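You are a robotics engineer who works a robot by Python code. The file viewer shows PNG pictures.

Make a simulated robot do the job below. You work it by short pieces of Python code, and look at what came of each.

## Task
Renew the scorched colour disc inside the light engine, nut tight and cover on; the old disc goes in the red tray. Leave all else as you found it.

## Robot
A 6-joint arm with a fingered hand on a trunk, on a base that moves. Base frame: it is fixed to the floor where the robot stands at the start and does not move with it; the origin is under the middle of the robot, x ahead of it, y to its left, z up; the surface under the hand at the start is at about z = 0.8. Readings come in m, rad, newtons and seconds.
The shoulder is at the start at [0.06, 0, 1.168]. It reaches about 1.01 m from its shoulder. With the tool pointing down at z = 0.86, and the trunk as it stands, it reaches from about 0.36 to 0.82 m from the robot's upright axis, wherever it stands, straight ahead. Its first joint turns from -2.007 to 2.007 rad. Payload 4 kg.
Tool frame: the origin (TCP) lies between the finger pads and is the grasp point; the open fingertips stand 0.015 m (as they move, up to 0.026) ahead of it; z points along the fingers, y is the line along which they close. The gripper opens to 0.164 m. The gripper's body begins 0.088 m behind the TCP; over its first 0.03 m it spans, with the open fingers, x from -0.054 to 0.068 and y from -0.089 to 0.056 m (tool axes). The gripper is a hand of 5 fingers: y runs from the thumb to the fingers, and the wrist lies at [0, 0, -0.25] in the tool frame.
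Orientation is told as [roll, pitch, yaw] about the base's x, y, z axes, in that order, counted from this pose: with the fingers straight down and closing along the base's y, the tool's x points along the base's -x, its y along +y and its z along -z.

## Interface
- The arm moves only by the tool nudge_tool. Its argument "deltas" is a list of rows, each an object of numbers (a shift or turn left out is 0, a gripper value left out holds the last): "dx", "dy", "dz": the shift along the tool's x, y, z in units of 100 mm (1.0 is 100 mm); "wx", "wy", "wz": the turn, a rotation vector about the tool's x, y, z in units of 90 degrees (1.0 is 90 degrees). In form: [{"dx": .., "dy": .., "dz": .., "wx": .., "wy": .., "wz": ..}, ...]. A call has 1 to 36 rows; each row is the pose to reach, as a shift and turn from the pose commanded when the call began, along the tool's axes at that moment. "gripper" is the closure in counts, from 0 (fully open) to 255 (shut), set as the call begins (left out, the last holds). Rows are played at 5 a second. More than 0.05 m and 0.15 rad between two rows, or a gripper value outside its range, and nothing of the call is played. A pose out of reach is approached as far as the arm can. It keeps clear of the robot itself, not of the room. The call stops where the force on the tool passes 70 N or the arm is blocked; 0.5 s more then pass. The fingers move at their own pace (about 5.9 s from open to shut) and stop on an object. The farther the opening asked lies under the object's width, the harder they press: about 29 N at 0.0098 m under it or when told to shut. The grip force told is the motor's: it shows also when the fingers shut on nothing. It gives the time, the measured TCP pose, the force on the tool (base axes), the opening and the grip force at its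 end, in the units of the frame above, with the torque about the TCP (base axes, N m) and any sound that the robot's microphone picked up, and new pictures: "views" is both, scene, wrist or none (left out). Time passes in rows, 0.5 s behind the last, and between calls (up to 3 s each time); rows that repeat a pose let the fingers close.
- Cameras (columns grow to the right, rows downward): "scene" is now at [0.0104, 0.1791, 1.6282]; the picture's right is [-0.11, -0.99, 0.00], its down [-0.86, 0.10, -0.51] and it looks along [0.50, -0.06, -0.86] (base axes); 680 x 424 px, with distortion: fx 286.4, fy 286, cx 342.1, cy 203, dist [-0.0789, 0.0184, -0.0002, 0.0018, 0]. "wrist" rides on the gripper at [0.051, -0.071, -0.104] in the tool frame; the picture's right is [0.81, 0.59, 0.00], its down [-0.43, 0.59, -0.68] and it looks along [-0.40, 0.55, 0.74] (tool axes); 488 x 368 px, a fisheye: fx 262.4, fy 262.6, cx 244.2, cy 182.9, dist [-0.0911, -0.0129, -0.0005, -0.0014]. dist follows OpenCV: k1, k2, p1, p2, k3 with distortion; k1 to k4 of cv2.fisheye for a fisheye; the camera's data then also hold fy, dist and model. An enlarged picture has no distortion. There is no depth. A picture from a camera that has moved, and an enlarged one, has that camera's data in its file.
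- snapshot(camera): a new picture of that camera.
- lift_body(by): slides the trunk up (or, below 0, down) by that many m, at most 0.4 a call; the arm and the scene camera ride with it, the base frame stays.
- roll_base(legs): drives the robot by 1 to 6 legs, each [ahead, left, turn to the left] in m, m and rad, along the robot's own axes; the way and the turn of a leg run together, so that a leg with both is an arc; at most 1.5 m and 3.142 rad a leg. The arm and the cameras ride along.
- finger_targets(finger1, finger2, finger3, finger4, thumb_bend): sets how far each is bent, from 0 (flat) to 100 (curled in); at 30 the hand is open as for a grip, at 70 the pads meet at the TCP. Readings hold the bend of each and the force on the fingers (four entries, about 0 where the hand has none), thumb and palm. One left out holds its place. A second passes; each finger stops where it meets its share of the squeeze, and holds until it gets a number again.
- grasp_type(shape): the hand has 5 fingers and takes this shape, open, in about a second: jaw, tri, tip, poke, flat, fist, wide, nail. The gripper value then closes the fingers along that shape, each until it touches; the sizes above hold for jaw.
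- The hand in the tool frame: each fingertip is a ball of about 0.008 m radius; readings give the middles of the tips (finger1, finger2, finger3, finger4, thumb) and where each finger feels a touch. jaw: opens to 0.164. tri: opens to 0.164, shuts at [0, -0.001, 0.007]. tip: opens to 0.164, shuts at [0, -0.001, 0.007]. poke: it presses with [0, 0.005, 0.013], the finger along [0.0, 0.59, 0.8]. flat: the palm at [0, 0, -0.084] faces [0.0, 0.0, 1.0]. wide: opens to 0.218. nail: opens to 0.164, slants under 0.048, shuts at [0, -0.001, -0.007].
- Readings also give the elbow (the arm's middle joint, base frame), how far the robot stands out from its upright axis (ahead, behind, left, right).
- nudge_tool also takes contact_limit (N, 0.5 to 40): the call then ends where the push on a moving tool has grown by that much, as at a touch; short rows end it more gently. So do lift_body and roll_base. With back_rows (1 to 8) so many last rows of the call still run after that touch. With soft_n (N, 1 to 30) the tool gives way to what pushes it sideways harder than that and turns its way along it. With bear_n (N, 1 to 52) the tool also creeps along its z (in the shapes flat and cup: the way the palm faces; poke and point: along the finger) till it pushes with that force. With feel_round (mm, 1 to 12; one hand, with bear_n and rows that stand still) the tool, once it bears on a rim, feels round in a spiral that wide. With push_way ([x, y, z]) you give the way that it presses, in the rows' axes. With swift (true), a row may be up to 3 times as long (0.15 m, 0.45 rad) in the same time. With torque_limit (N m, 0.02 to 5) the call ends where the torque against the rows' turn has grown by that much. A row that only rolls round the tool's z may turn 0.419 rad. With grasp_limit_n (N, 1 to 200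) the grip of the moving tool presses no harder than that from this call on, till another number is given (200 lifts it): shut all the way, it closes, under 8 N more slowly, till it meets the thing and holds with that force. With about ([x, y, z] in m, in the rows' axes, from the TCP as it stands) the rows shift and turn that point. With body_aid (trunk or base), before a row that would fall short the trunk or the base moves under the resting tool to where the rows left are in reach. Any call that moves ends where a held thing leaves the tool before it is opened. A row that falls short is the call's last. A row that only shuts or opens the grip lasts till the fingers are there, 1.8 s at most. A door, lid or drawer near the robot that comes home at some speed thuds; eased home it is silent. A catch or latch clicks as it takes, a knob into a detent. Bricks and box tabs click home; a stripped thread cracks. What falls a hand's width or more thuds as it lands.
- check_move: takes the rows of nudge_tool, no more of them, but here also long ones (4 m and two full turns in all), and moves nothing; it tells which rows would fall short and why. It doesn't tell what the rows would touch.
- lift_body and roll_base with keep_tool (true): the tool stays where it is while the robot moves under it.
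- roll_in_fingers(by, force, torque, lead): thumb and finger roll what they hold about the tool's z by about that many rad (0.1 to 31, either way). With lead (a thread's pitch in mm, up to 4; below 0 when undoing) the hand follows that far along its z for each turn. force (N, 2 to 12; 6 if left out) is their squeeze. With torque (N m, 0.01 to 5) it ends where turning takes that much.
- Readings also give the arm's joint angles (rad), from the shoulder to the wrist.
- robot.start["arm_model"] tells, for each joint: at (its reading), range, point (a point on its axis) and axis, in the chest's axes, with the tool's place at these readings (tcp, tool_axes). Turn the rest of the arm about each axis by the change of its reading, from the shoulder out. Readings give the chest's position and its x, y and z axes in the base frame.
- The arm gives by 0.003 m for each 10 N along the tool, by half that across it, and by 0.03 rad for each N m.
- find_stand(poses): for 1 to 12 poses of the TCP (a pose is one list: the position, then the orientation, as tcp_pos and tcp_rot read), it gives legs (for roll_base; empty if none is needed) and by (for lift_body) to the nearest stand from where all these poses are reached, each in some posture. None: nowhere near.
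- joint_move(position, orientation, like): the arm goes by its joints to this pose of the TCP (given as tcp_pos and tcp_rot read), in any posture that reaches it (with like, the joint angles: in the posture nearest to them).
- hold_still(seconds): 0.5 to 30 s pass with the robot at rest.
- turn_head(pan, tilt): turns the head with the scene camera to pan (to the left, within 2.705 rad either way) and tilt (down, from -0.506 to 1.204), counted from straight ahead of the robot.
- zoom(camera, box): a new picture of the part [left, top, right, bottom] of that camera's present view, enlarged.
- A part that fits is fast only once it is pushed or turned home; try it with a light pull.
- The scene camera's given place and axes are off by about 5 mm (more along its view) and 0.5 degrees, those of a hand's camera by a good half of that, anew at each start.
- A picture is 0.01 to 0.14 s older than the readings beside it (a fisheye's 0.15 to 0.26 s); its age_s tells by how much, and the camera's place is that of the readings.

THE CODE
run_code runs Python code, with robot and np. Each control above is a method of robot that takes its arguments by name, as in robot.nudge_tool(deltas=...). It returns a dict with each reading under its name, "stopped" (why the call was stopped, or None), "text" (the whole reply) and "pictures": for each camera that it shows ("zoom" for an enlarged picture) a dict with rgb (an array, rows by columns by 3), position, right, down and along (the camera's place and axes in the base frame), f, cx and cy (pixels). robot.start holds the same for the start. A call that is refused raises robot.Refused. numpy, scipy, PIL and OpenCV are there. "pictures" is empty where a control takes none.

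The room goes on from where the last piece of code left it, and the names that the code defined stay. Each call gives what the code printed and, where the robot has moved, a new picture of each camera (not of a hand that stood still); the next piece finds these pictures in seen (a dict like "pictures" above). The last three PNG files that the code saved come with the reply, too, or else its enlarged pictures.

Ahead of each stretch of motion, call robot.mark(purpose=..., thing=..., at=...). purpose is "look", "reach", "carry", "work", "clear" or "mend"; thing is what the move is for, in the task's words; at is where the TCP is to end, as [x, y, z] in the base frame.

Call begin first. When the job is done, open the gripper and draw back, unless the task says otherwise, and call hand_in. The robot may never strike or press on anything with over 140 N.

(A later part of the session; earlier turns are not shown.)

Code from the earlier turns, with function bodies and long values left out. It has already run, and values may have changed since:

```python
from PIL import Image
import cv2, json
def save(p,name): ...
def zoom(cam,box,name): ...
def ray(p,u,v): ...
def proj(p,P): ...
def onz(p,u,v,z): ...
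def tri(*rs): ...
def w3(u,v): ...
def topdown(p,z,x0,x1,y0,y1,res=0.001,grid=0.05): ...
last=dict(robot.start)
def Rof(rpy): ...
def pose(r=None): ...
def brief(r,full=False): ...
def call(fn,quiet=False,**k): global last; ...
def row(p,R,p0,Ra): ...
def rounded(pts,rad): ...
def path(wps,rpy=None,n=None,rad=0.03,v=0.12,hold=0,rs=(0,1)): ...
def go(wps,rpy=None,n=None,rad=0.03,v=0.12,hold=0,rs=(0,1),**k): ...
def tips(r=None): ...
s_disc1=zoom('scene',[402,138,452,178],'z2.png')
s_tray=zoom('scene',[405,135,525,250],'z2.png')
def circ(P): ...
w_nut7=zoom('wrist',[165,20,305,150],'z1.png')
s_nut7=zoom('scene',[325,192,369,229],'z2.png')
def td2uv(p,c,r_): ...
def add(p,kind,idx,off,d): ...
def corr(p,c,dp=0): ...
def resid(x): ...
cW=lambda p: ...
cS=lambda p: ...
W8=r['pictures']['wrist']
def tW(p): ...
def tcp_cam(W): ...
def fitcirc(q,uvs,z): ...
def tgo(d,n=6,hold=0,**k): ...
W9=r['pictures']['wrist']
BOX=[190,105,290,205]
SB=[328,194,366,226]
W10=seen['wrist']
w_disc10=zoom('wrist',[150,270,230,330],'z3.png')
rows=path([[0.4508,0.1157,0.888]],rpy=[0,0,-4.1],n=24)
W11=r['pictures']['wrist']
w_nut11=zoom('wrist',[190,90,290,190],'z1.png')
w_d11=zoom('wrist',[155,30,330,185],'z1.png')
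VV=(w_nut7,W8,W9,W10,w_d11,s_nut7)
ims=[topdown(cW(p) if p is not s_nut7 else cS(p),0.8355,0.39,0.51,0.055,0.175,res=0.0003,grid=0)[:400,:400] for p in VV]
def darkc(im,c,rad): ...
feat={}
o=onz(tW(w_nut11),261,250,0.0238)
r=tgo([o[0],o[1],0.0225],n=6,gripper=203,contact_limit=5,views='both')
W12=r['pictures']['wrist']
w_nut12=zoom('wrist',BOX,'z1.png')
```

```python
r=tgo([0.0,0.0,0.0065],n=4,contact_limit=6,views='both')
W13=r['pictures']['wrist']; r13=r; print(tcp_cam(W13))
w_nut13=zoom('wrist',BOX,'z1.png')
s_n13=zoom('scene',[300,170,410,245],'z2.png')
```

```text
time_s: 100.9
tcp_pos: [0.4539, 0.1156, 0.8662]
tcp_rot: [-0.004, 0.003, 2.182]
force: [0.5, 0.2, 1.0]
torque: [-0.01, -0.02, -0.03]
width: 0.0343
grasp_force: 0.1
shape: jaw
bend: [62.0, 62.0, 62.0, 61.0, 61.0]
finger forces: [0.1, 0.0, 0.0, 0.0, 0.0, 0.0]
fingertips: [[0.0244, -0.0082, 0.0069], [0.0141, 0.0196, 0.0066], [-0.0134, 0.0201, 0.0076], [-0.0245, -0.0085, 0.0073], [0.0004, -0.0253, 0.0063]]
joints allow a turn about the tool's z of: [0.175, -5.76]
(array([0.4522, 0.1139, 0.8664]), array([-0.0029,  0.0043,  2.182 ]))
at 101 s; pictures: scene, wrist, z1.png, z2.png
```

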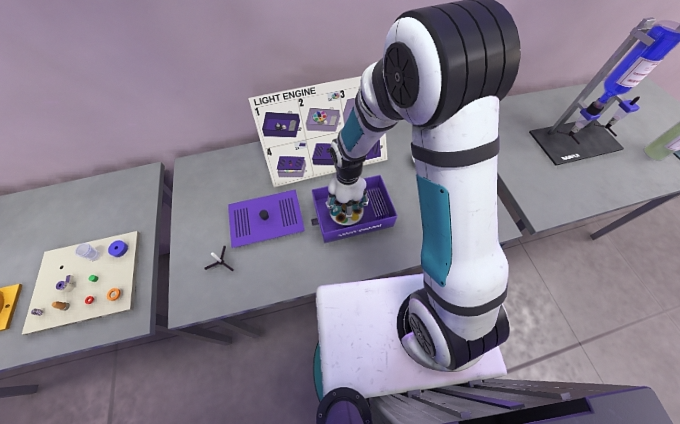

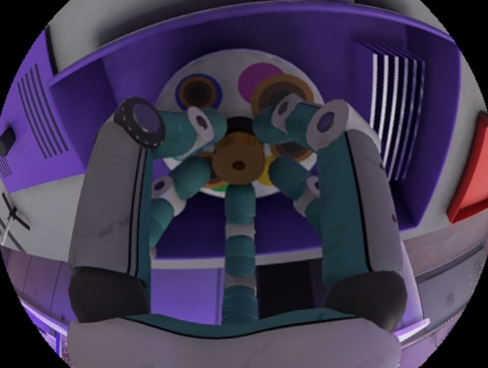

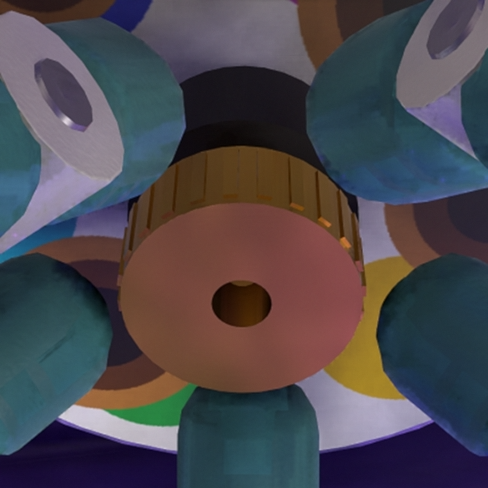

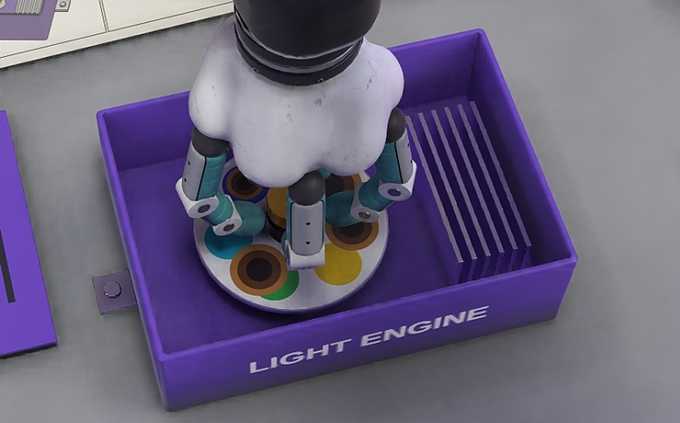

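```python
robot.mark(purpose='work',thing='nut',at=[0.452,0.115,0.872])
r=call('nudge_tool',deltas=[{}]*4,gripper=255,grasp_limit_n=9,views='both')
w_nut14=zoom('wrist',BOX,'z1.png')
```

```text
time_s: 102.6
tcp_pos: [0.4536, 0.1158, 0.866]
tcp_rot: [-0.004, 0.003, 2.182]
force: [-0.8, 0.7, 0.6]
mean force: [-0.21, 0.47, 0.25]
torque: [0.01, 0.01, -0.02]
width: 0.0227
grasp_force: 7.2
shape: jaw
bend: [65.0, 65.0, 65.0, 64.0, 64.0]
finger forces: [6.3, 6.7, 6.8, 8.3, 5.6, 0.1]
fingertips: [[0.0176, -0.0065, 0.008], [0.0114, 0.0149, 0.0075], [-0.0109, 0.0149, 0.0077], [-0.0182, -0.0063, 0.0068], [0.0004, -0.0186, 0.0059]]
touch: [[0.0129, -0.0034, 0.0071], [0.0083, 0.0104, 0.0076], [-0.0084, 0.0094, 0.0066], [-0.0134, -0.0032, 0.0069], [0.0, -0.0134, 0.0062]]
joints allow a turn about the tool's z of: [0.175, -5.76]
at 103 s; pictures: scene, wrist, z1.png
```

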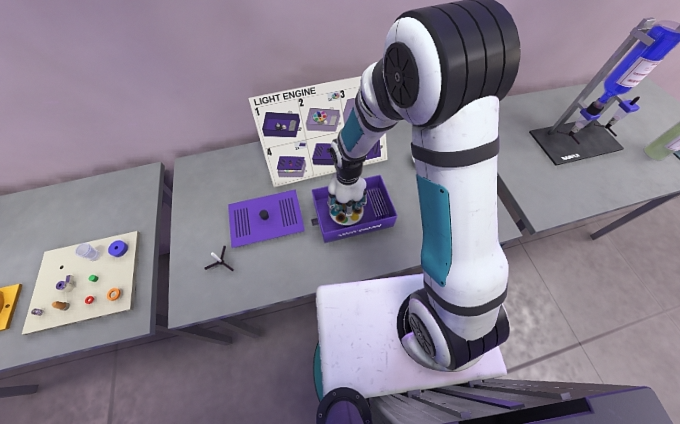

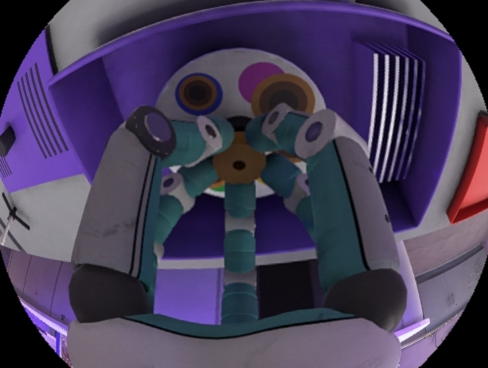

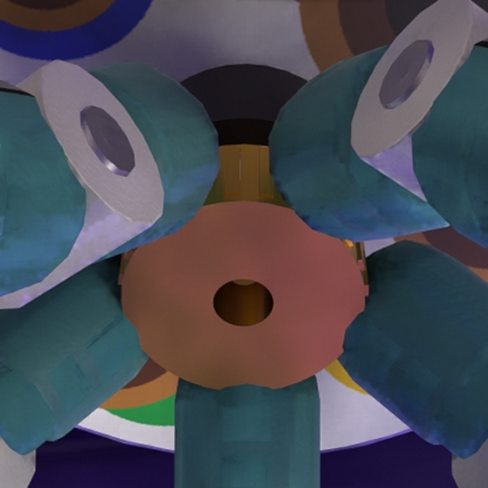

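```python
def spin(a,dz=0.0,step=0.36,pre=0,hold=0,**k):
    n=int(np.ceil(abs(a)/step))+1
    w=np.ones(n); w[0]=w[-1]=0.5; u=np.cumsum(w)/w.sum()
    rows=[{}]*pre+[dict(wz=float(a*t/(np.pi/2)),dz=float(dz*10*t)) for t in u]
    return call('nudge_tool',deltas=rows+[rows[-1]]*hold,**k)
r=spin(-5.55,dz=-0.0009,hold=2,torque_limit=0.6,views='both')
w_nut15=zoom('wrist',BOX,'z1.png')
s_n15=zoom('scene',SB,'z2.png')
```

```text
time_s: 106.5
tcp_pos: [0.4521, 0.1156, 0.8677]
tcp_rot: [0.001, 0.002, 1.453]
force: [1.4, 0.4, -0.1]
mean force: [1.27, 0.8, 0.19]
torque: [-0.01, -0.05, -0.02]
width: 0.0231
grasp_force: 8.9
shape: jaw
bend: [65.0, 65.0, 65.0, 65.0, 64.0]
finger forces: [9.4, 8.3, 8.2, 9.8, 7.5, 0.1]
fingertips: [[0.0184, -0.0063, 0.0062], [0.0108, 0.0146, 0.0061], [-0.0109, 0.0149, 0.0077], [-0.0182, -0.0063, 0.0068], [0.0004, -0.0186, 0.0059]]
touch: [[0.0127, -0.004, 0.0067], [0.0082, 0.01, 0.0055], [-0.0082, 0.0098, 0.0065], [-0.0135, -0.0034, 0.0078], [0.0004, -0.0127, 0.006]]
joints allow a turn about the tool's z of: [5.76, -0.175]
at 107 s; pictures: scene, wrist, z1.png, z2.png
```

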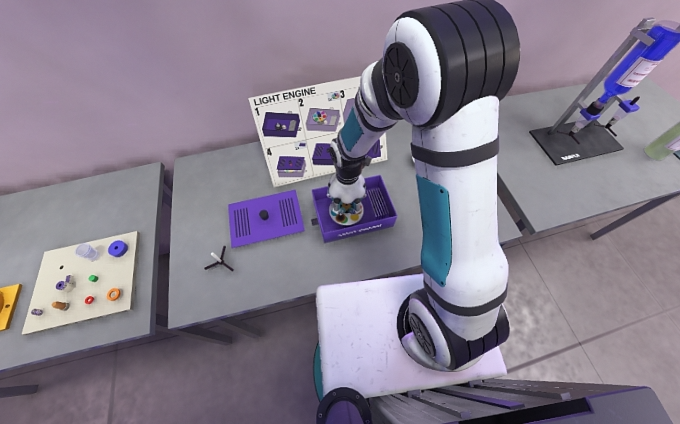

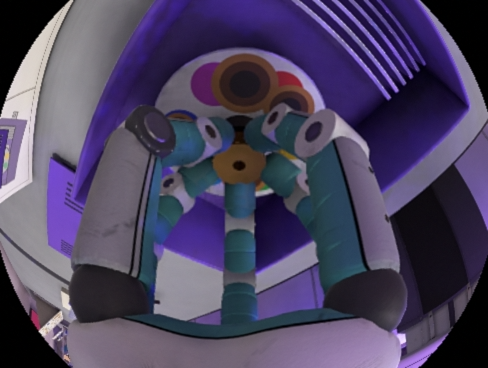

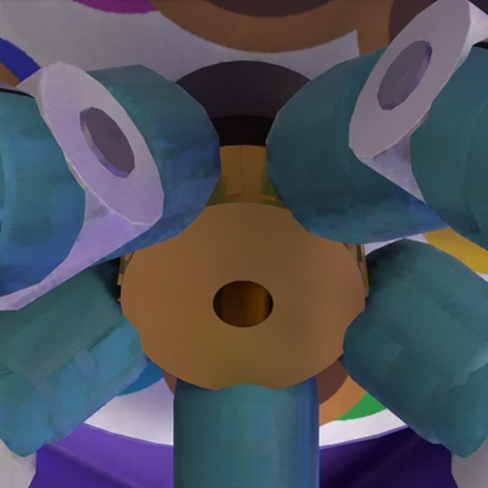

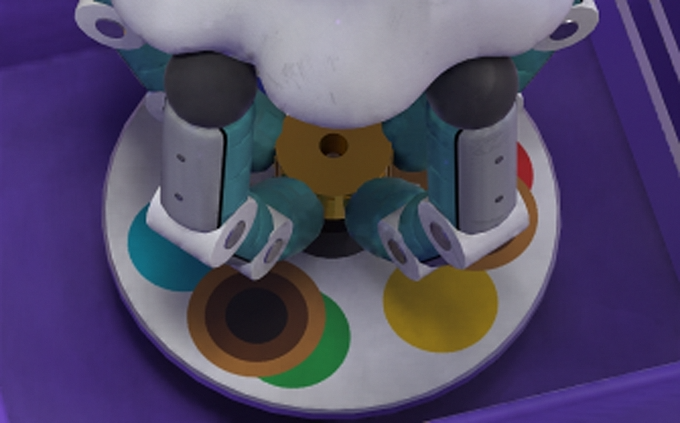

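```python
def undo_stroke(back_dz,rise):
    call('nudge_tool',deltas=[{}],gripper=197,quiet=True)
    r=spin(5.55,dz=back_dz,step=0.4,quiet=True); assert not r['stopped'],r['text']
    r=spin(-5.55,dz=-rise,pre=4,hold=3,gripper=255,torque_limit=0.6,quiet=True)
    print(r['time_s'],r['tcp_pos'],r['tcp_rot'],r.get('mean force'),r['torque'],r['width'],r['stopped']); return r
r=undo_stroke(0,0.002)
w_nut16=zoom('wrist',BOX,'z1.png')
s_n16=zoom('scene',SB,'z2.png')
```

```text
116.9 [0.4538, 0.1139, 0.8677] [0.0, 0.004, 1.443] [1.54, -0.3, -1.85] [0.0, -0.04, -0.05] 0.0199 None
at 117 s; pictures: scene, wrist, z1.png, z2.png
```

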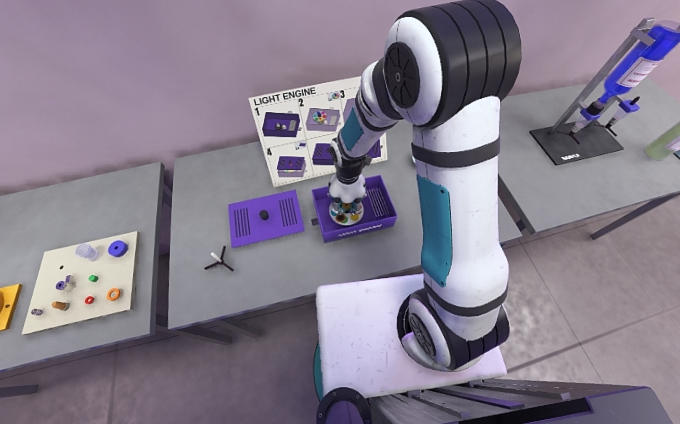

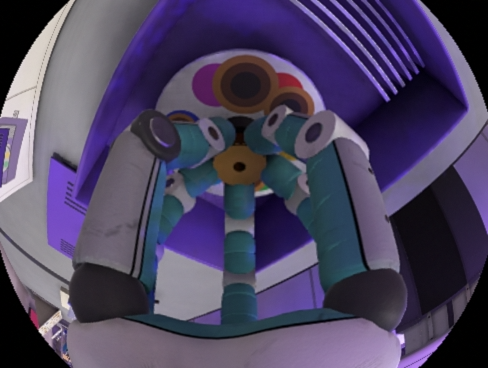

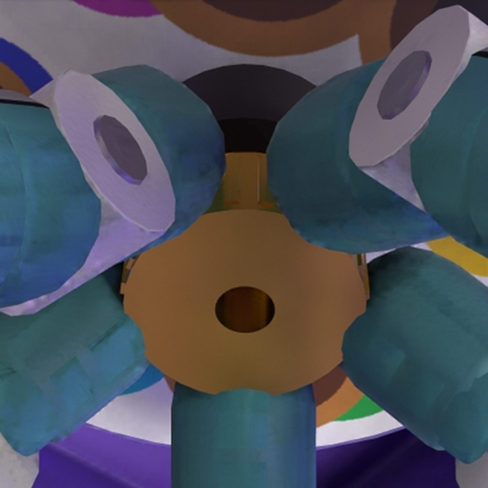

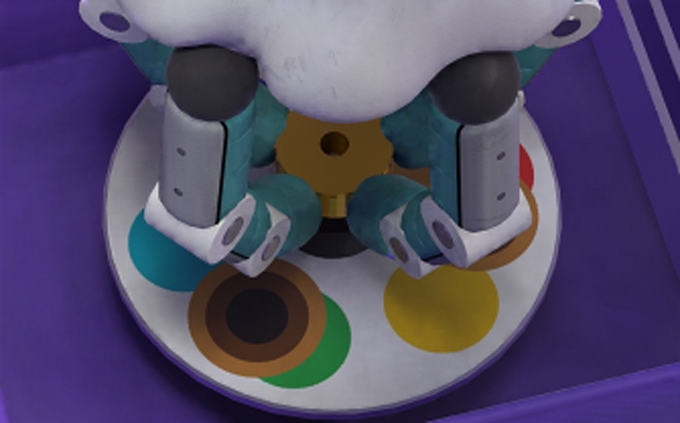

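```python
brief(r,True)
print(tcp_cam(seen['wrist']))
def hole(p,c0=(243,304)):
    im=p['rgb'].astype(float); g=cv2.GaussianBlur(im.sum(2),(0,0),1.0)
    x0,y0=c0[0]-60,c0[1]-55; sub=g[y0:y0+110,x0:x0+120]
    th=np.linspace(0,2*np.pi,60,endpoint=False); best=None; g32=g.astype(np.float32)
    for cx in np.arange(c0[0]-30,c0[0]+30,1.0):
        for cy in np.arange(c0[1]-35,c0[1]+35,1.0):
            X=np.array([cx+27*np.cos(th),cx+32*np.cos(th)],np.float32);Y=np.array([cy+21*np.sin(th),cy+26*np.sin(th)],np.float32)
            v=cv2.remap(g32,X,Y,cv2.INTER_LINEAR); s=np.mean(v[1]-v[0])
            if best is None or s>best[0]: best=(s,cx,cy)
    return best[1:]
for p in (w_nut13,w_nut14,w_nut15,w_nut16): print(hole(p))
```

```text
time_s: 116.9
tcp_pos: [0.4538, 0.1139, 0.8677]
tcp_rot: [0.0, 0.004, 1.443]
force: [1.7, -0.4, -1.3]
mean force: [1.54, -0.3, -1.85]
torque: [0.0, -0.04, -0.05]
width: 0.0199
grasp_force: 8.5
shape: jaw
bend: [65.0, 65.0, 64.0, 65.0, 66.0]
finger forces: [7.4, 6.9, 8.6, 9.3, 10.7, 0.1]
fingertips: [[0.0181, -0.0042, 0.0067], [0.0113, 0.0149, 0.0059], [-0.0111, 0.0152, 0.0063], [-0.0182, -0.0065, 0.007], [-0.0004, -0.018, 0.0071]]
touch: [[0.0117, -0.0046, 0.006], [0.0074, 0.0119, 0.0058], [-0.0078, 0.013, 0.0058], [-0.0132, -0.0037, 0.0068], [-0.0012, -0.0132, 0.0074]]
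joint angles: [-0.284, 0.471, 0.0, 2.215, -0.005, 0.456, -2.726]
elbow: [0.2458, 0.053, 1.4654]
joints allow a turn about the tool's z of: [5.76, -0.175]
trunk travel left (down, up): [-0.696, 0.294]
robot x, y, heading: [0.002, 0.0017, -0.002]
stands out: [0.542, 0.308, 0.308, 0.308]
chest position: [0.0016, 0.0022, 1.1684]
chest axes: [[1.0, 0.0, -0.0016], [0.0, 1.0, -0.0014], [0.0016, 0.0014, 1.0]]
head pan, tilt: [-0.113, 1.038]
(array([0.4517, 0.1137, 0.8685]), array([0.0013, 0.0031, 1.4439]))
(np.float64(241.0), np.float64(303.0))
(np.float64(243.0), np.float64(302.0))
(np.float64(243.0), np.float64(303.0))
(np.float64(245.0), np.float64(309.0))
at 117 s; pictures: none, as the robot has not moved
```

```python
def spin(a,dz=0.0,step=0.36,pre=0,hold=0,dxy=(0,0),**k):
    n=int(np.ceil(abs(a)/step))+1
    w=np.ones(n); w[0]=w[-1]=0.5; u=np.cumsum(w)/w.sum()
    rows=[{}]*pre+[dict(wz=float(a*t/(np.pi/2)),dz=float(dz*10*t),dx=float(dxy[0]*10*t),dy=float(dxy[1]*10*t)) for t in u]
    return call('nudge_tool',deltas=rows+[rows[-1]]*hold,**k)
def tcen(r):
    T=[t for t in r.get('touch',[]) if t is not None and not isinstance(t,str)]
    return circ(T)[0] if len(T)>=4 else np.zeros(2)
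def undo_stroke(back_dz,rise):
    c=tcen(last); c=c*0.7 if np.linalg.norm(c)>0.0005 else np.zeros(2)
    r=spin(5.55,dz=back_dz,step=0.4,pre=3,gripper=197,dxy=c,quiet=True); assert not r['stopped'],r['text']
    r=spin(-5.55,dz=-rise,pre=4,hold=4,gripper=255,torque_limit=0.6,quiet=True)
    w=zoom('wrist',BOX,'z1.png')
    print(r['time_s'],r['tcp_pos'],r['tcp_rot'],r.get('mean force'),r['torque'],r['width'],r['stopped'],tcen(r),hole(w)); return r,hole(w)
bd=0.0007
for i in range(3):
    r,h=undo_stroke(bd,0.0025); bd=0.0016
    if r['stopped'] or r['mean force'][2]>-1.3 or abs(h[1]-304)>14 or abs(h[0]-243)>14: break
s_n17=zoom('scene',SB,'z2.png')
```

```text
128.2 [0.4531, 0.1151, 0.8692] [0.001, 0.001, 1.445] [0.7, -0.01, -0.69] [0.01, -0.01, -0.01] 0.0211 None [ 0.0004 -0.0001] (np.float64(246.0), np.float64(298.0))
at 128 s; pictures: scene, wrist, z1.png, z2.png
```

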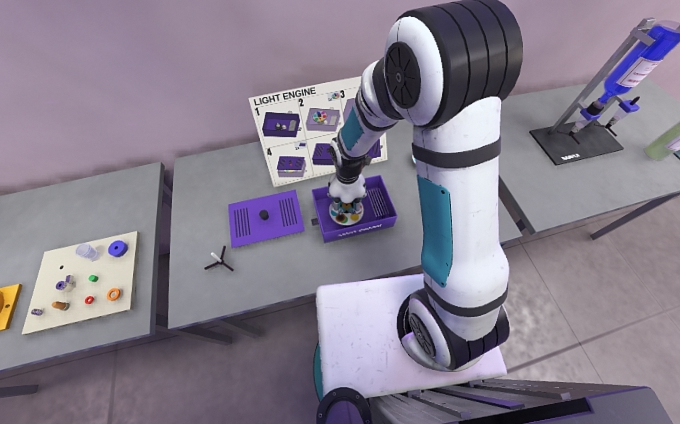

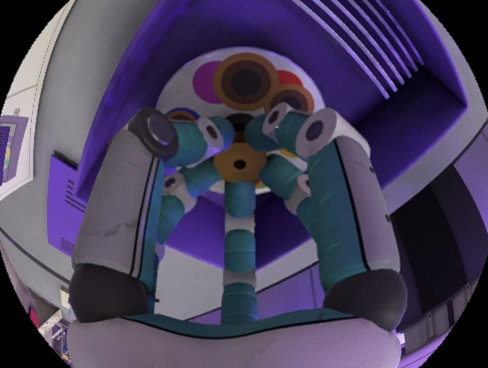

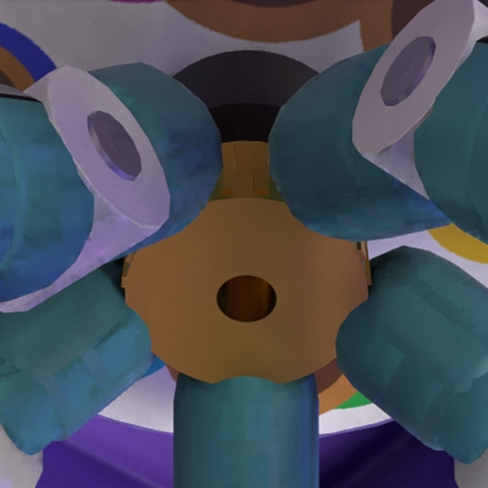

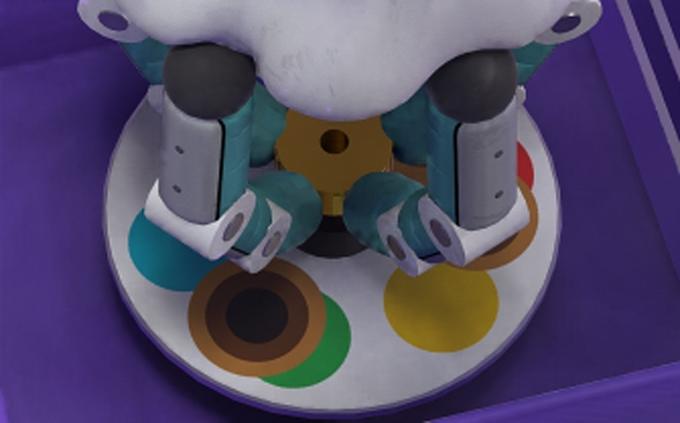

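```python
r=tgo([0,0,-0.008],n=8,contact_limit=3,views='both')
w_=zoom('wrist',BOX,'z1.png'); print(hole(w_))
s_=zoom('scene',SB,'z2.png')
```

```text
time_s: 129.3
tcp_pos: [0.453, 0.1151, 0.8691]
tcp_rot: [0.001, 0.001, 1.445]
force: [1.1, -0.2, -0.2]
torque: [0.01, -0.03, -0.02]
width: 0.0208
grasp_force: 9.2
shape: jaw
bend: [65.0, 65.0, 65.0, 65.0, 65.0]
finger forces: [7.9, 7.0, 8.5, 9.9, 7.7, 0.0]
fingertips: [[0.0179, -0.0069, 0.0059], [0.0115, 0.0148, 0.0065], [-0.0108, 0.0145, 0.0071], [-0.018, -0.0061, 0.0069], [-0.0006, -0.0189, 0.0066]]
touch: [[0.0133, -0.0044, 0.0056], [0.0082, 0.0107, 0.0058], [-0.0082, 0.0093, 0.0062], [-0.0125, -0.0027, 0.0069], [-0.0002, -0.0127, 0.0073]]
joints allow a turn about the tool's z of: [5.76, -0.175]
stopped in row 3: the force on the tool changed by as much as was asked; the commanded pose now lies on the row's line, as far along as the tool got
(np.float64(246.0), np.float64(298.0))
at 129 s; pictures: scene, wrist, z1.png, z2.png
```

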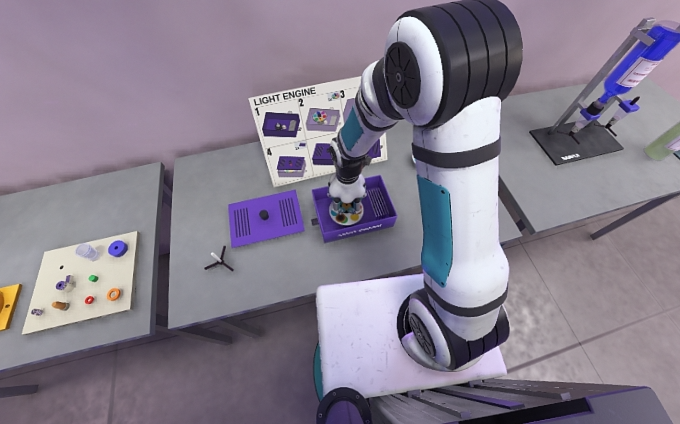

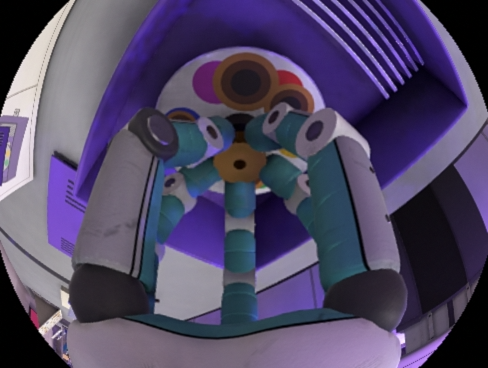

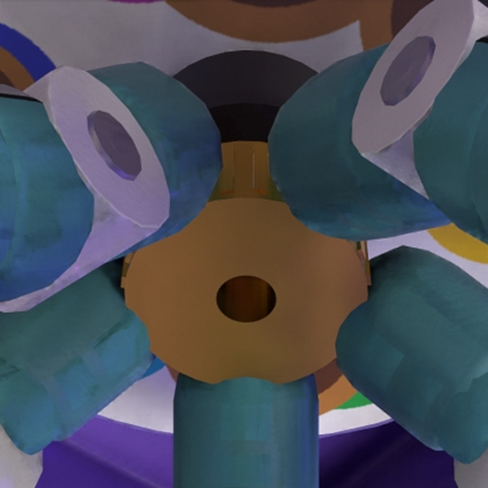

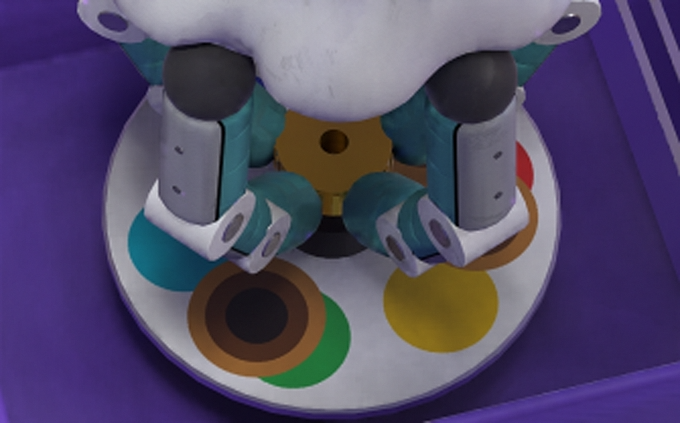

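```python
def undo_stroke(back_dz,rise):
    c=tcen(last); c=c*0.7 if np.linalg.norm(c)>0.0005 else np.zeros(2)
    r=spin(5.55,dz=back_dz,step=0.4,pre=3,gripper=197,dxy=c,quiet=True); assert not r['stopped'],r['text']
    r=spin(-5.55,dz=-rise,pre=4,hold=0,gripper=255,torque_limit=0.6,quiet=True)
    w=zoom('wrist',BOX,'z1.png'); h=hole(w)
    print(r['time_s'],r['tcp_pos'],r['tcp_rot'],r['force'],r['torque'],r['width'],r['stopped'],tcen(r),h); return r,h
for i in range(3):
    r,h=undo_stroke(0,0.0012)
    if r['stopped'] or abs(h[1]-304)>14 or abs(h[0]-243)>14: break
    r=tgo([0,0,-0.008],n=8,contact_limit=3,quiet=True); print('pull',r['tcp_pos'],r['force'],r['stopped'])
    if not r['stopped']: break
w_=zoom('wrist',BOX,'z1.png'); print(hole(w_))
s_=zoom('scene',SB,'z2.png')
```

```text
139.7 [0.4518, 0.116, 0.8708] [-0.006, 0.0, 1.447] [0.2, -0.5, 0.3] [0.02, 0.01, -0.01] 0.0212 None [ 0.0004 -0.0009] (np.float64(238.0), np.float64(290.0))
pull [0.4519, 0.1152, 0.8794] [0.1, 0.8, -0.5] None
(np.float64(239.0), np.float64(290.0))
at 142 s; pictures: scene, wrist, z1.png, z2.png
```

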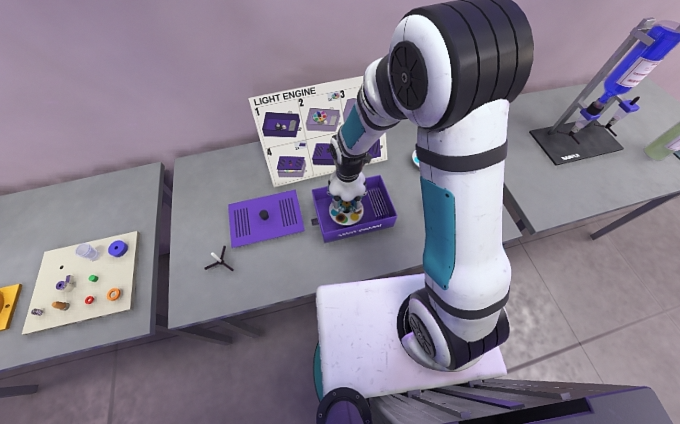

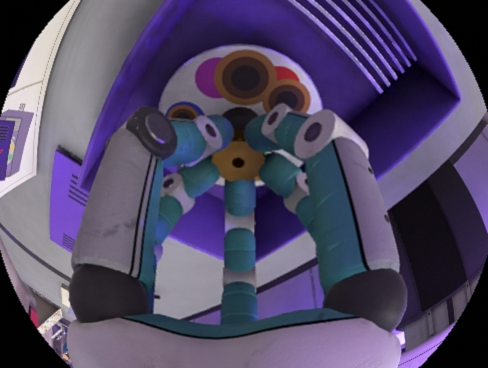

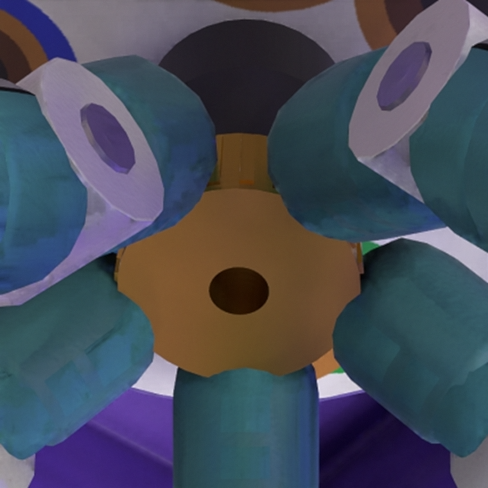

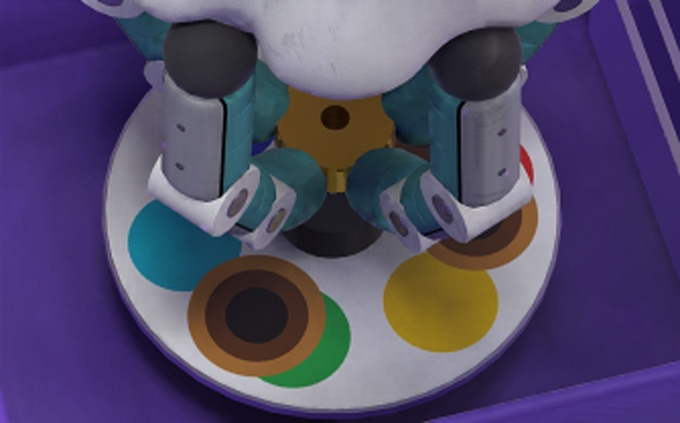

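```python
w_nutfree=w_; W18=seen['wrist']
q=tW(w_nut13); a=onz(q,241,203,0.002)
for z in (0.012,0.013,0.014,0.015): print(z,a,onz(q,241,146,z))
NUT=np.array([0.52,-0.085])
robot.mark(purpose='carry',thing='nut',at=[0.52,-0.085,0.817])
p0,_=pose()
r=go([[p0[0],p0[1],0.915],[NUT[0],NUT[1],0.915],[NUT[0],NUT[1],0.832]],rpy=[0,0,0.97],n=18,rad=0.03,quiet=True)
print(r['tcp_pos'],r['force'],r['stopped'])
if not r['stopped']:
    r=go([[NUT[0],NUT[1],0.810]],n=12,contact_limit=3,views='both')
w_=zoom('wrist',BOX,'z1.png'); print(hole(w_))
s_hub=zoom('scene',SB,'z2.png')
```

```text
0.012 [ 0.0081 -0.0108  0.002 ] [ 0.0083 -0.0113  0.012 ]
0.013 [ 0.0081 -0.0108  0.002 ] [ 0.008  -0.0108  0.013 ]
0.014 [ 0.0081 -0.0108  0.002 ] [ 0.0076 -0.0103  0.014 ]
0.015 [ 0.0081 -0.0108  0.002 ] [ 0.0072 -0.0098  0.015 ]
[0.5201, -0.0858, 0.8317] [-0.7, 0.5, -0.1] None
time_s: 147.8
tcp_pos: [0.5204, -0.0845, 0.8185]
tcp_rot: [0.006, 0.0, 0.974]
force: [0.0, 0.0, 0.3]
torque: [-0.01, -0.02, 0.0]
width: 0.0219
grasp_force: 9.1
shape: jaw
bend: [65.0, 65.0, 65.0, 65.0, 64.0]
finger forces: [9.1, 7.5, 9.7, 8.2, 10.5, 0.0]
fingertips: [[0.018, -0.0067, 0.0072], [0.011, 0.0145, 0.0056], [-0.0102, 0.0138, 0.0075], [-0.0175, -0.0062, 0.0066], [-0.0004, -0.0205, 0.007]]
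touch: [[0.0129, -0.0042, 0.007], [0.0076, 0.0096, 0.0059], [-0.0069, 0.01, 0.0072], [-0.0124, -0.0054, 0.0056], [-0.0016, -0.0139, 0.0072]]
joints allow a turn about the tool's z of: [5.76, -0.175]
stopped in row 9: the force on the tool changed by as much as was asked; the commanded pose now lies on the row's line, as far along as the tool got
(np.float64(239.0), np.float64(292.0))
at 148 s; pictures: scene, wrist, z1.png, z2.png
```

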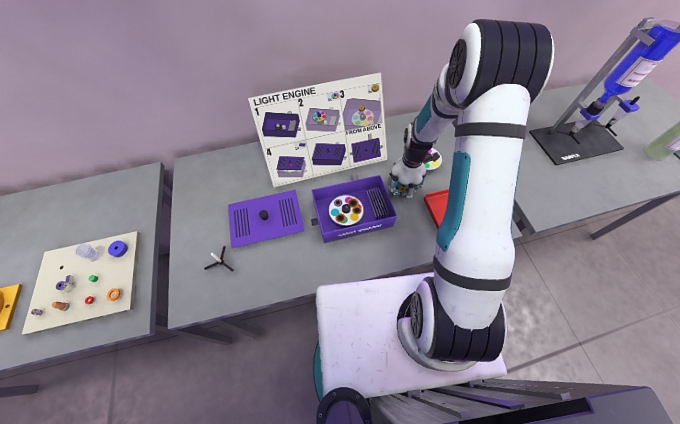

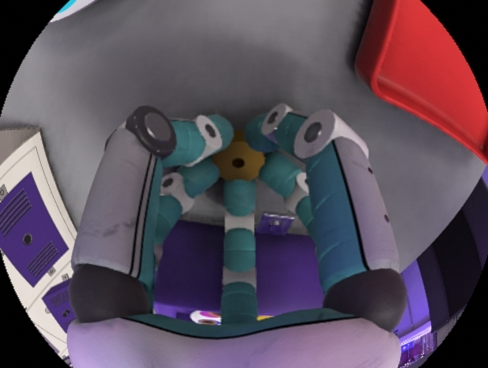

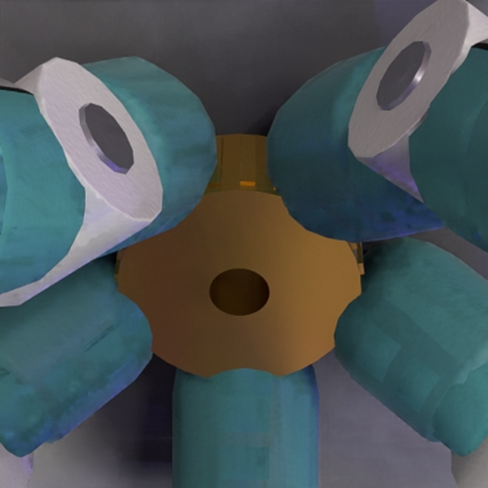

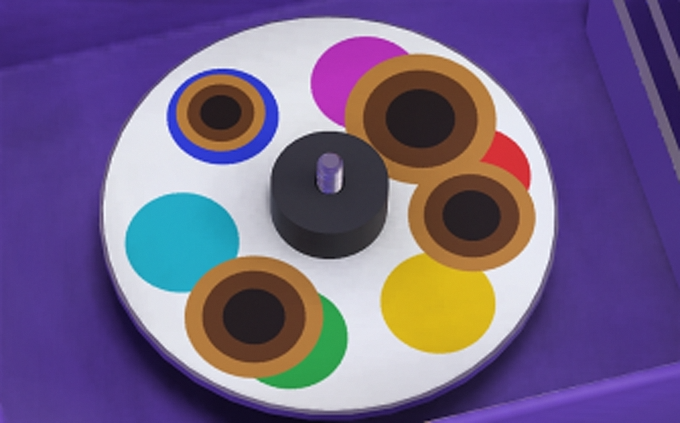

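```python
NUT_TCP=np.mean([r['tcp_pos'],tcp_cam(r['pictures']['wrist'])[0]],0); print(NUT_TCP)
robot.mark(purpose='clear',thing='nut',at=[0.52,-0.085,0.90])
r=call('nudge_tool',deltas=[{}]*2,gripper=190,views='wrist',quiet=True)
w_nutT=zoom('wrist',BOX,'z3.png'); print(hole(w_nutT))
robot.mark(purpose='reach',thing='old colour disc',at=[0.452,0.115,0.853])
SP=np.array([0.4521,0.1152])
r=go([[NUT[0],NUT[1],0.915],[SP[0],SP[1],0.915],[SP[0],SP[1],0.872]],rpy=[0,0,1.43],n=16,rad=0.03,views='both')
W19=r['pictures']['wrist']; print(tcp_cam(W19))
w_hub19=zoom('wrist',[190,85,290,185],'z1.png')
s_nutT=zoom('scene',[388,178,426,210],'z2.png')
```

```text
[ 0.5196 -0.085   0.8186]
(np.float64(240.0), np.float64(291.0))
time_s: 153.0
tcp_pos: [0.4519, 0.1156, 0.87]
tcp_rot: [0.0, -0.002, 1.429]
force: [-0.1, -0.2, -0.9]
torque: [0.0, 0.0, 0.01]
width: 0.0416
grasp_force: 0.1
shape: jaw
bend: [60.0, 60.0, 60.0, 60.0, 60.0]
finger forces: [0.0, 0.1, 0.1, 0.1, 0.0, 0.0]
fingertips: [[0.0265, -0.0083, 0.0064], [0.017, 0.0236, 0.0068], [-0.0167, 0.024, 0.0068], [-0.027, -0.0093, 0.0064], [-0.0006, -0.0294, 0.0071]]
joints allow a turn about the tool's z of: [5.76, -0.175]
(array([0.4501, 0.1155, 0.8718]), array([ 0.0012, -0.0025,  1.43  ]))
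at 153 s; pictures: scene, wrist, z3.png, z1.png, z2.png
```

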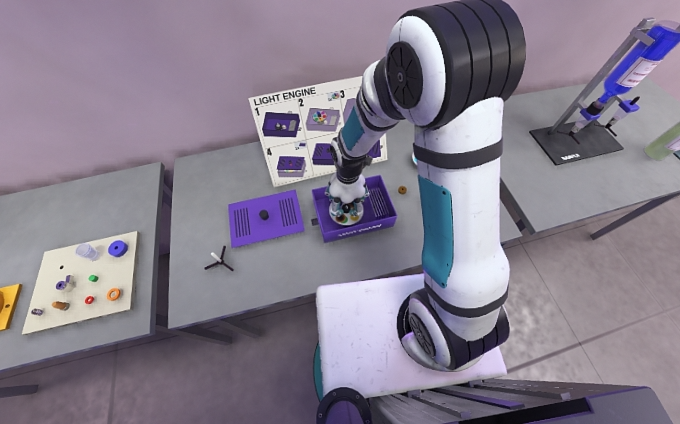

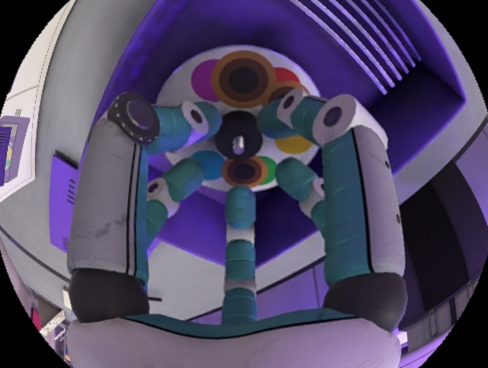

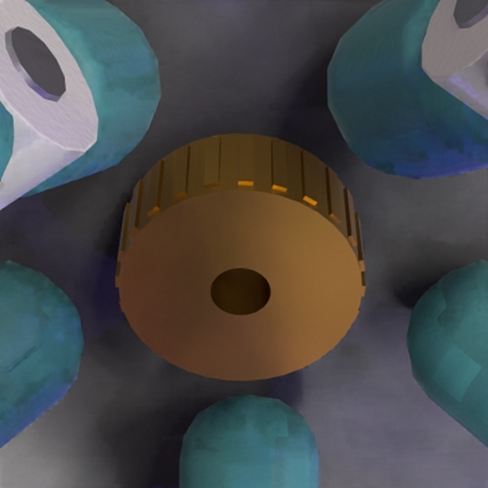

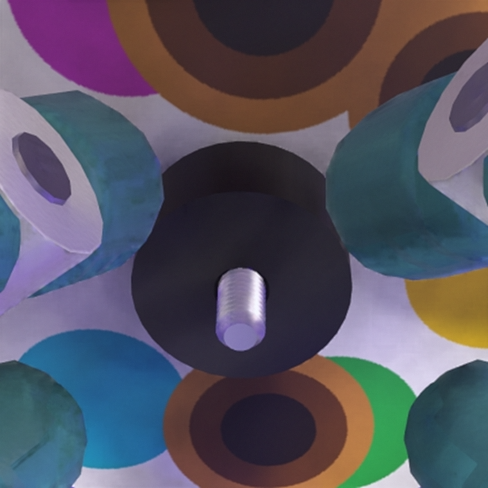

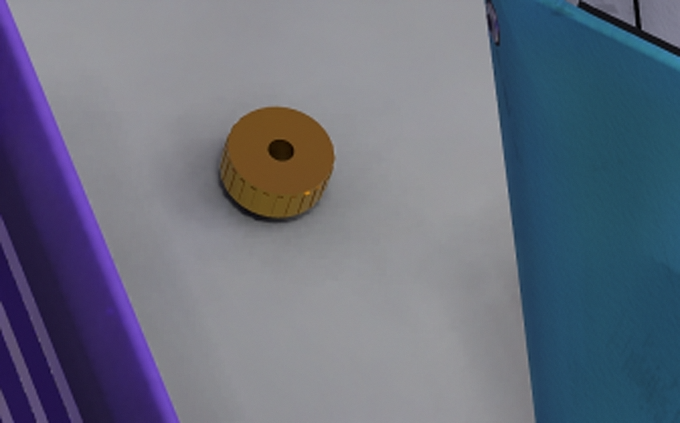

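```python
q=tW(w_hub19)
top=[(132,283),(242,192),(352,285),(242,377)]
for z in (0.021,0.023,0.025): print(z,fitcirc(q,top,z),onz(q,242,192,z))
for z in (0.033,0.035,0.037): print('base',z,onz(q,243,142,z))
for z in (0.010,0.012,0.014): print('tip',z,onz(q,239,337,z))
print(np.linalg.norm(onz(q,215,320,0.015)-onz(q,266,320,0.015)))
q=cS(s_hub)
print(onz(q,329.5,182,0.848),onz(q,330,159,0.859),onz(q,329,258,0.8355),onz(q,329,232,0.848))
print('new disc hole',tri(ray(cS(s_disc1),348,186),ray(cW(w_disc10),242,272)))
for a,b in [((327,290),(190,191)),((242,231),(304,198)),((425,268),(141,225)),((255,153),(358,238))]: print(tri(ray(cS(s_disc1),*a),ray(cW(w_disc10),*b)))
print('tray',[onz(cS(s_tray),*u,0.822) for u in [(190,220),(352,183),(441,337),(270,378)]])
```

```text
0.021 (array([ 0.0014, -0.002 ]), np.float64(0.013560449227798683), np.float64(1.4642308837255547e-05)) [ 0.0094 -0.0129  0.021 ]
0.023 (array([ 0.0006, -0.0009]), np.float64(0.013781113156307923), np.float64(1.488057744739973e-05)) [ 0.0088 -0.012   0.023 ]
0.025 (array([-0.0002,  0.0002]), np.float64(0.01400177708481713), np.float64(1.5118846057546137e-05)) [ 0.0081 -0.0111  0.025 ]
base 0.033 [ 0.0095 -0.013   0.033 ]
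base 0.035 [ 0.0089 -0.0122  0.035 ]
base 0.037 [ 0.0083 -0.0114  0.037 ]
tip 0.01 [ 0.0017 -0.0028  0.01  ]
tip 0.012 [ 0.0009 -0.0017  0.012 ]
tip 0.014 [-0.     -0.0005  0.014 ]
0.0061232118206585836
[0.4516 0.1161 0.848 ] [0.4515 0.1161 0.859 ] [0.4381 0.1177 0.8355] [0.4383 0.1179 0.848 ]
new disc hole (array([ 0.6367, -0.1993,  0.8386]), [np.float64(0.0013021666695980257), np.float64(0.001302166669597917)])
(array([ 0.6039, -0.1864,  0.8256]), [np.float64(0.0015951752544707664), np.float64(0.0015951752544710043)])
(array([ 0.6316, -0.1639,  0.8261]), [np.float64(0.001440659154528764), np.float64(0.00144065915452861)])
(array([ 0.6094, -0.2222,  0.8254]), [np.float64(0.0016105223064018122), np.float64(0.0016105223064018328)])
(array([ 0.6647, -0.1769,  0.8264]), [np.float64(0.0014599389297932758), np.float64(0.0014599389297932815)])
tray [array([ 0.4857, -0.1523,  0.822 ]), array([ 0.5083, -0.3161,  0.822 ]), array([ 0.3432, -0.3372,  0.822 ]), array([ 0.3231, -0.1778,  0.822 ])]
at 153 s; pictures: none, as the robot has not moved
```

```python
r=tgo([0.0004,-0.0006,0.0205],n=10,gripper=199,contact_limit=3,views='wrist')
w_hub20=zoom('wrist',BOX,'z1.png')
r=call('nudge_tool',deltas=[{}]*5,gripper=255,grasp_limit_n=9,views='both')
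W21=r['pictures']['wrist']; r21=r; print(tcp_cam(W21))
w_hub21=zoom('wrist',BOX,'z2.png')
s_hub21=zoom('scene',SB,'z3.png')
```

```text
time_s: 155.5
tcp_pos: [0.4531, 0.1147, 0.8516]
tcp_rot: [0.0, -0.002, 1.429]
force: [-0.3, 0.7, 1.3]
torque: [-0.01, 0.03, -0.03]
width: 0.0364
grasp_force: 0.0
shape: jaw
bend: [61.0, 62.0, 61.0, 61.0, 61.0]
finger forces: [0.0, 0.1, 0.0, 0.0, 0.1, 0.0]
fingertips: [[0.0242, -0.0082, 0.0071], [0.0153, 0.0207, 0.0062], [-0.0149, 0.0207, 0.0075], [-0.0249, -0.0086, 0.0061], [-0.0001, -0.026, 0.006]]
joints allow a turn about the tool's z of: [5.76, -0.175]
time_s: 157.5
tcp_pos: [0.4528, 0.1147, 0.8512]
tcp_rot: [0.0, -0.002, 1.429]
force: [-0.5, 0.4, -0.5]
mean force: [-0.04, 0.04, 0.19]
torque: [-0.01, -0.02, 0.0]
width: 0.0236
grasp_force: 8.8
shape: jaw
bend: [65.0, 65.0, 64.0, 65.0, 64.0]
finger forces: [8.8, 7.9, 9.1, 8.2, 8.1, 0.1]
fingertips: [[0.0183, -0.0061, 0.0059], [0.011, 0.0165, 0.0061], [-0.0129, 0.0161, 0.0067], [-0.019, -0.0061, 0.0062], [0.0007, -0.0178, 0.0065]]
touch: [[0.0128, -0.0028, 0.0074], [0.0085, 0.0116, 0.0061], [-0.0094, 0.012, 0.006], [-0.0121, -0.0041, 0.0062], [-0.0006, -0.013, 0.0063]]
joints allow a turn about the tool's z of: [5.76, -0.175]
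(array([0.4514, 0.1149, 0.8513]), array([ 0.001 , -0.0032,  1.4311]))
at 158 s; pictures: scene, wrist, z1.png, z2.png, z3.png
```

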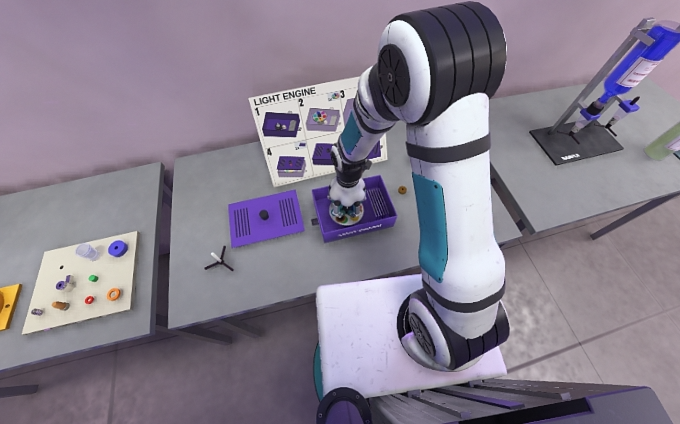

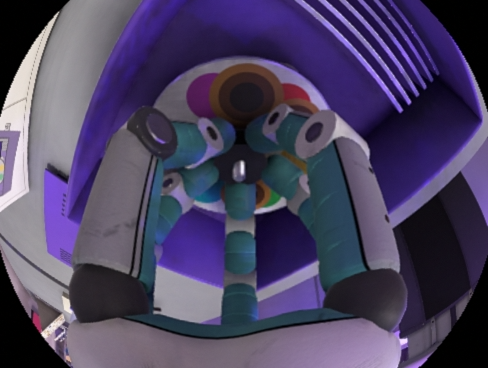

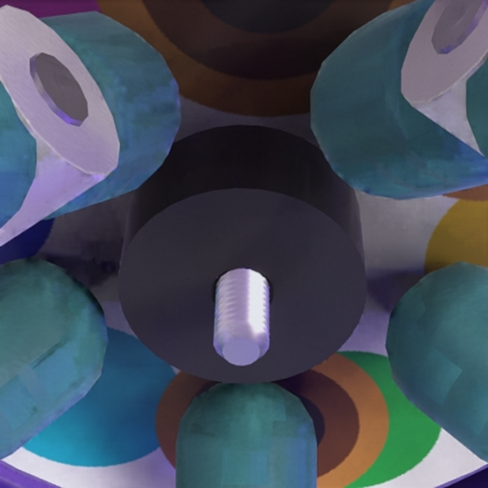

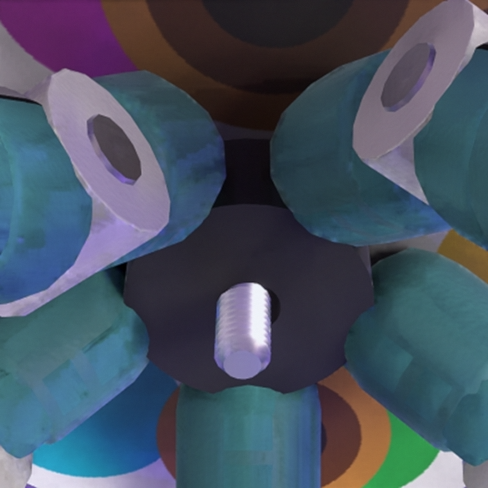

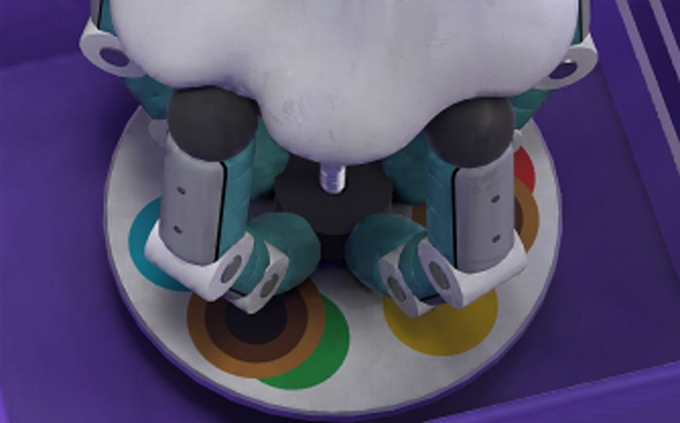

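```python
SEAT=np.array([0.4523,0.1148,0.8513])
TR=np.array([0.415,-0.246])
robot.mark(purpose='carry',thing='old colour disc',at=[0.415,-0.246,0.823])
p0,_=pose()
r=go([p0+[0,0,0.036]],n=9,contact_limit=7,views='both')
W22=r['pictures']['wrist']; print(tcp_cam(W22))
w_hub22=zoom('wrist',BOX,'z1.png')
s_hub22=zoom('scene',[322,185,372,230],'z2.png')
```

```text
time_s: 159.7
tcp_pos: [0.4525, 0.1146, 0.8859]
tcp_rot: [0.0, -0.004, 1.429]
force: [0.2, -0.7, -0.5]
torque: [0.01, 0.01, -0.02]
width: 0.0231
grasp_force: 9.1
shape: jaw
bend: [65.0, 65.0, 64.0, 65.0, 64.0]
finger forces: [9.1, 8.0, 8.8, 8.1, 7.8, 0.1]
fingertips: [[0.0179, -0.0056, 0.0069], [0.0119, 0.016, 0.0055], [-0.0129, 0.0161, 0.0067], [-0.019, -0.0061, 0.0062], [0.0007, -0.0178, 0.0065]]
touch: [[0.0131, -0.0032, 0.0072], [0.0086, 0.0111, 0.0057], [-0.0085, 0.0113, 0.0072], [-0.013, -0.0035, 0.0057], [0.0001, -0.0121, 0.0063]]
joints allow a turn about the tool's z of: [5.76, -0.175]
(array([0.4504, 0.1138, 0.887 ]), array([-0.0006, -0.0041,  1.4295]))
at 160 s; pictures: scene, wrist, z1.png, z2.png
```

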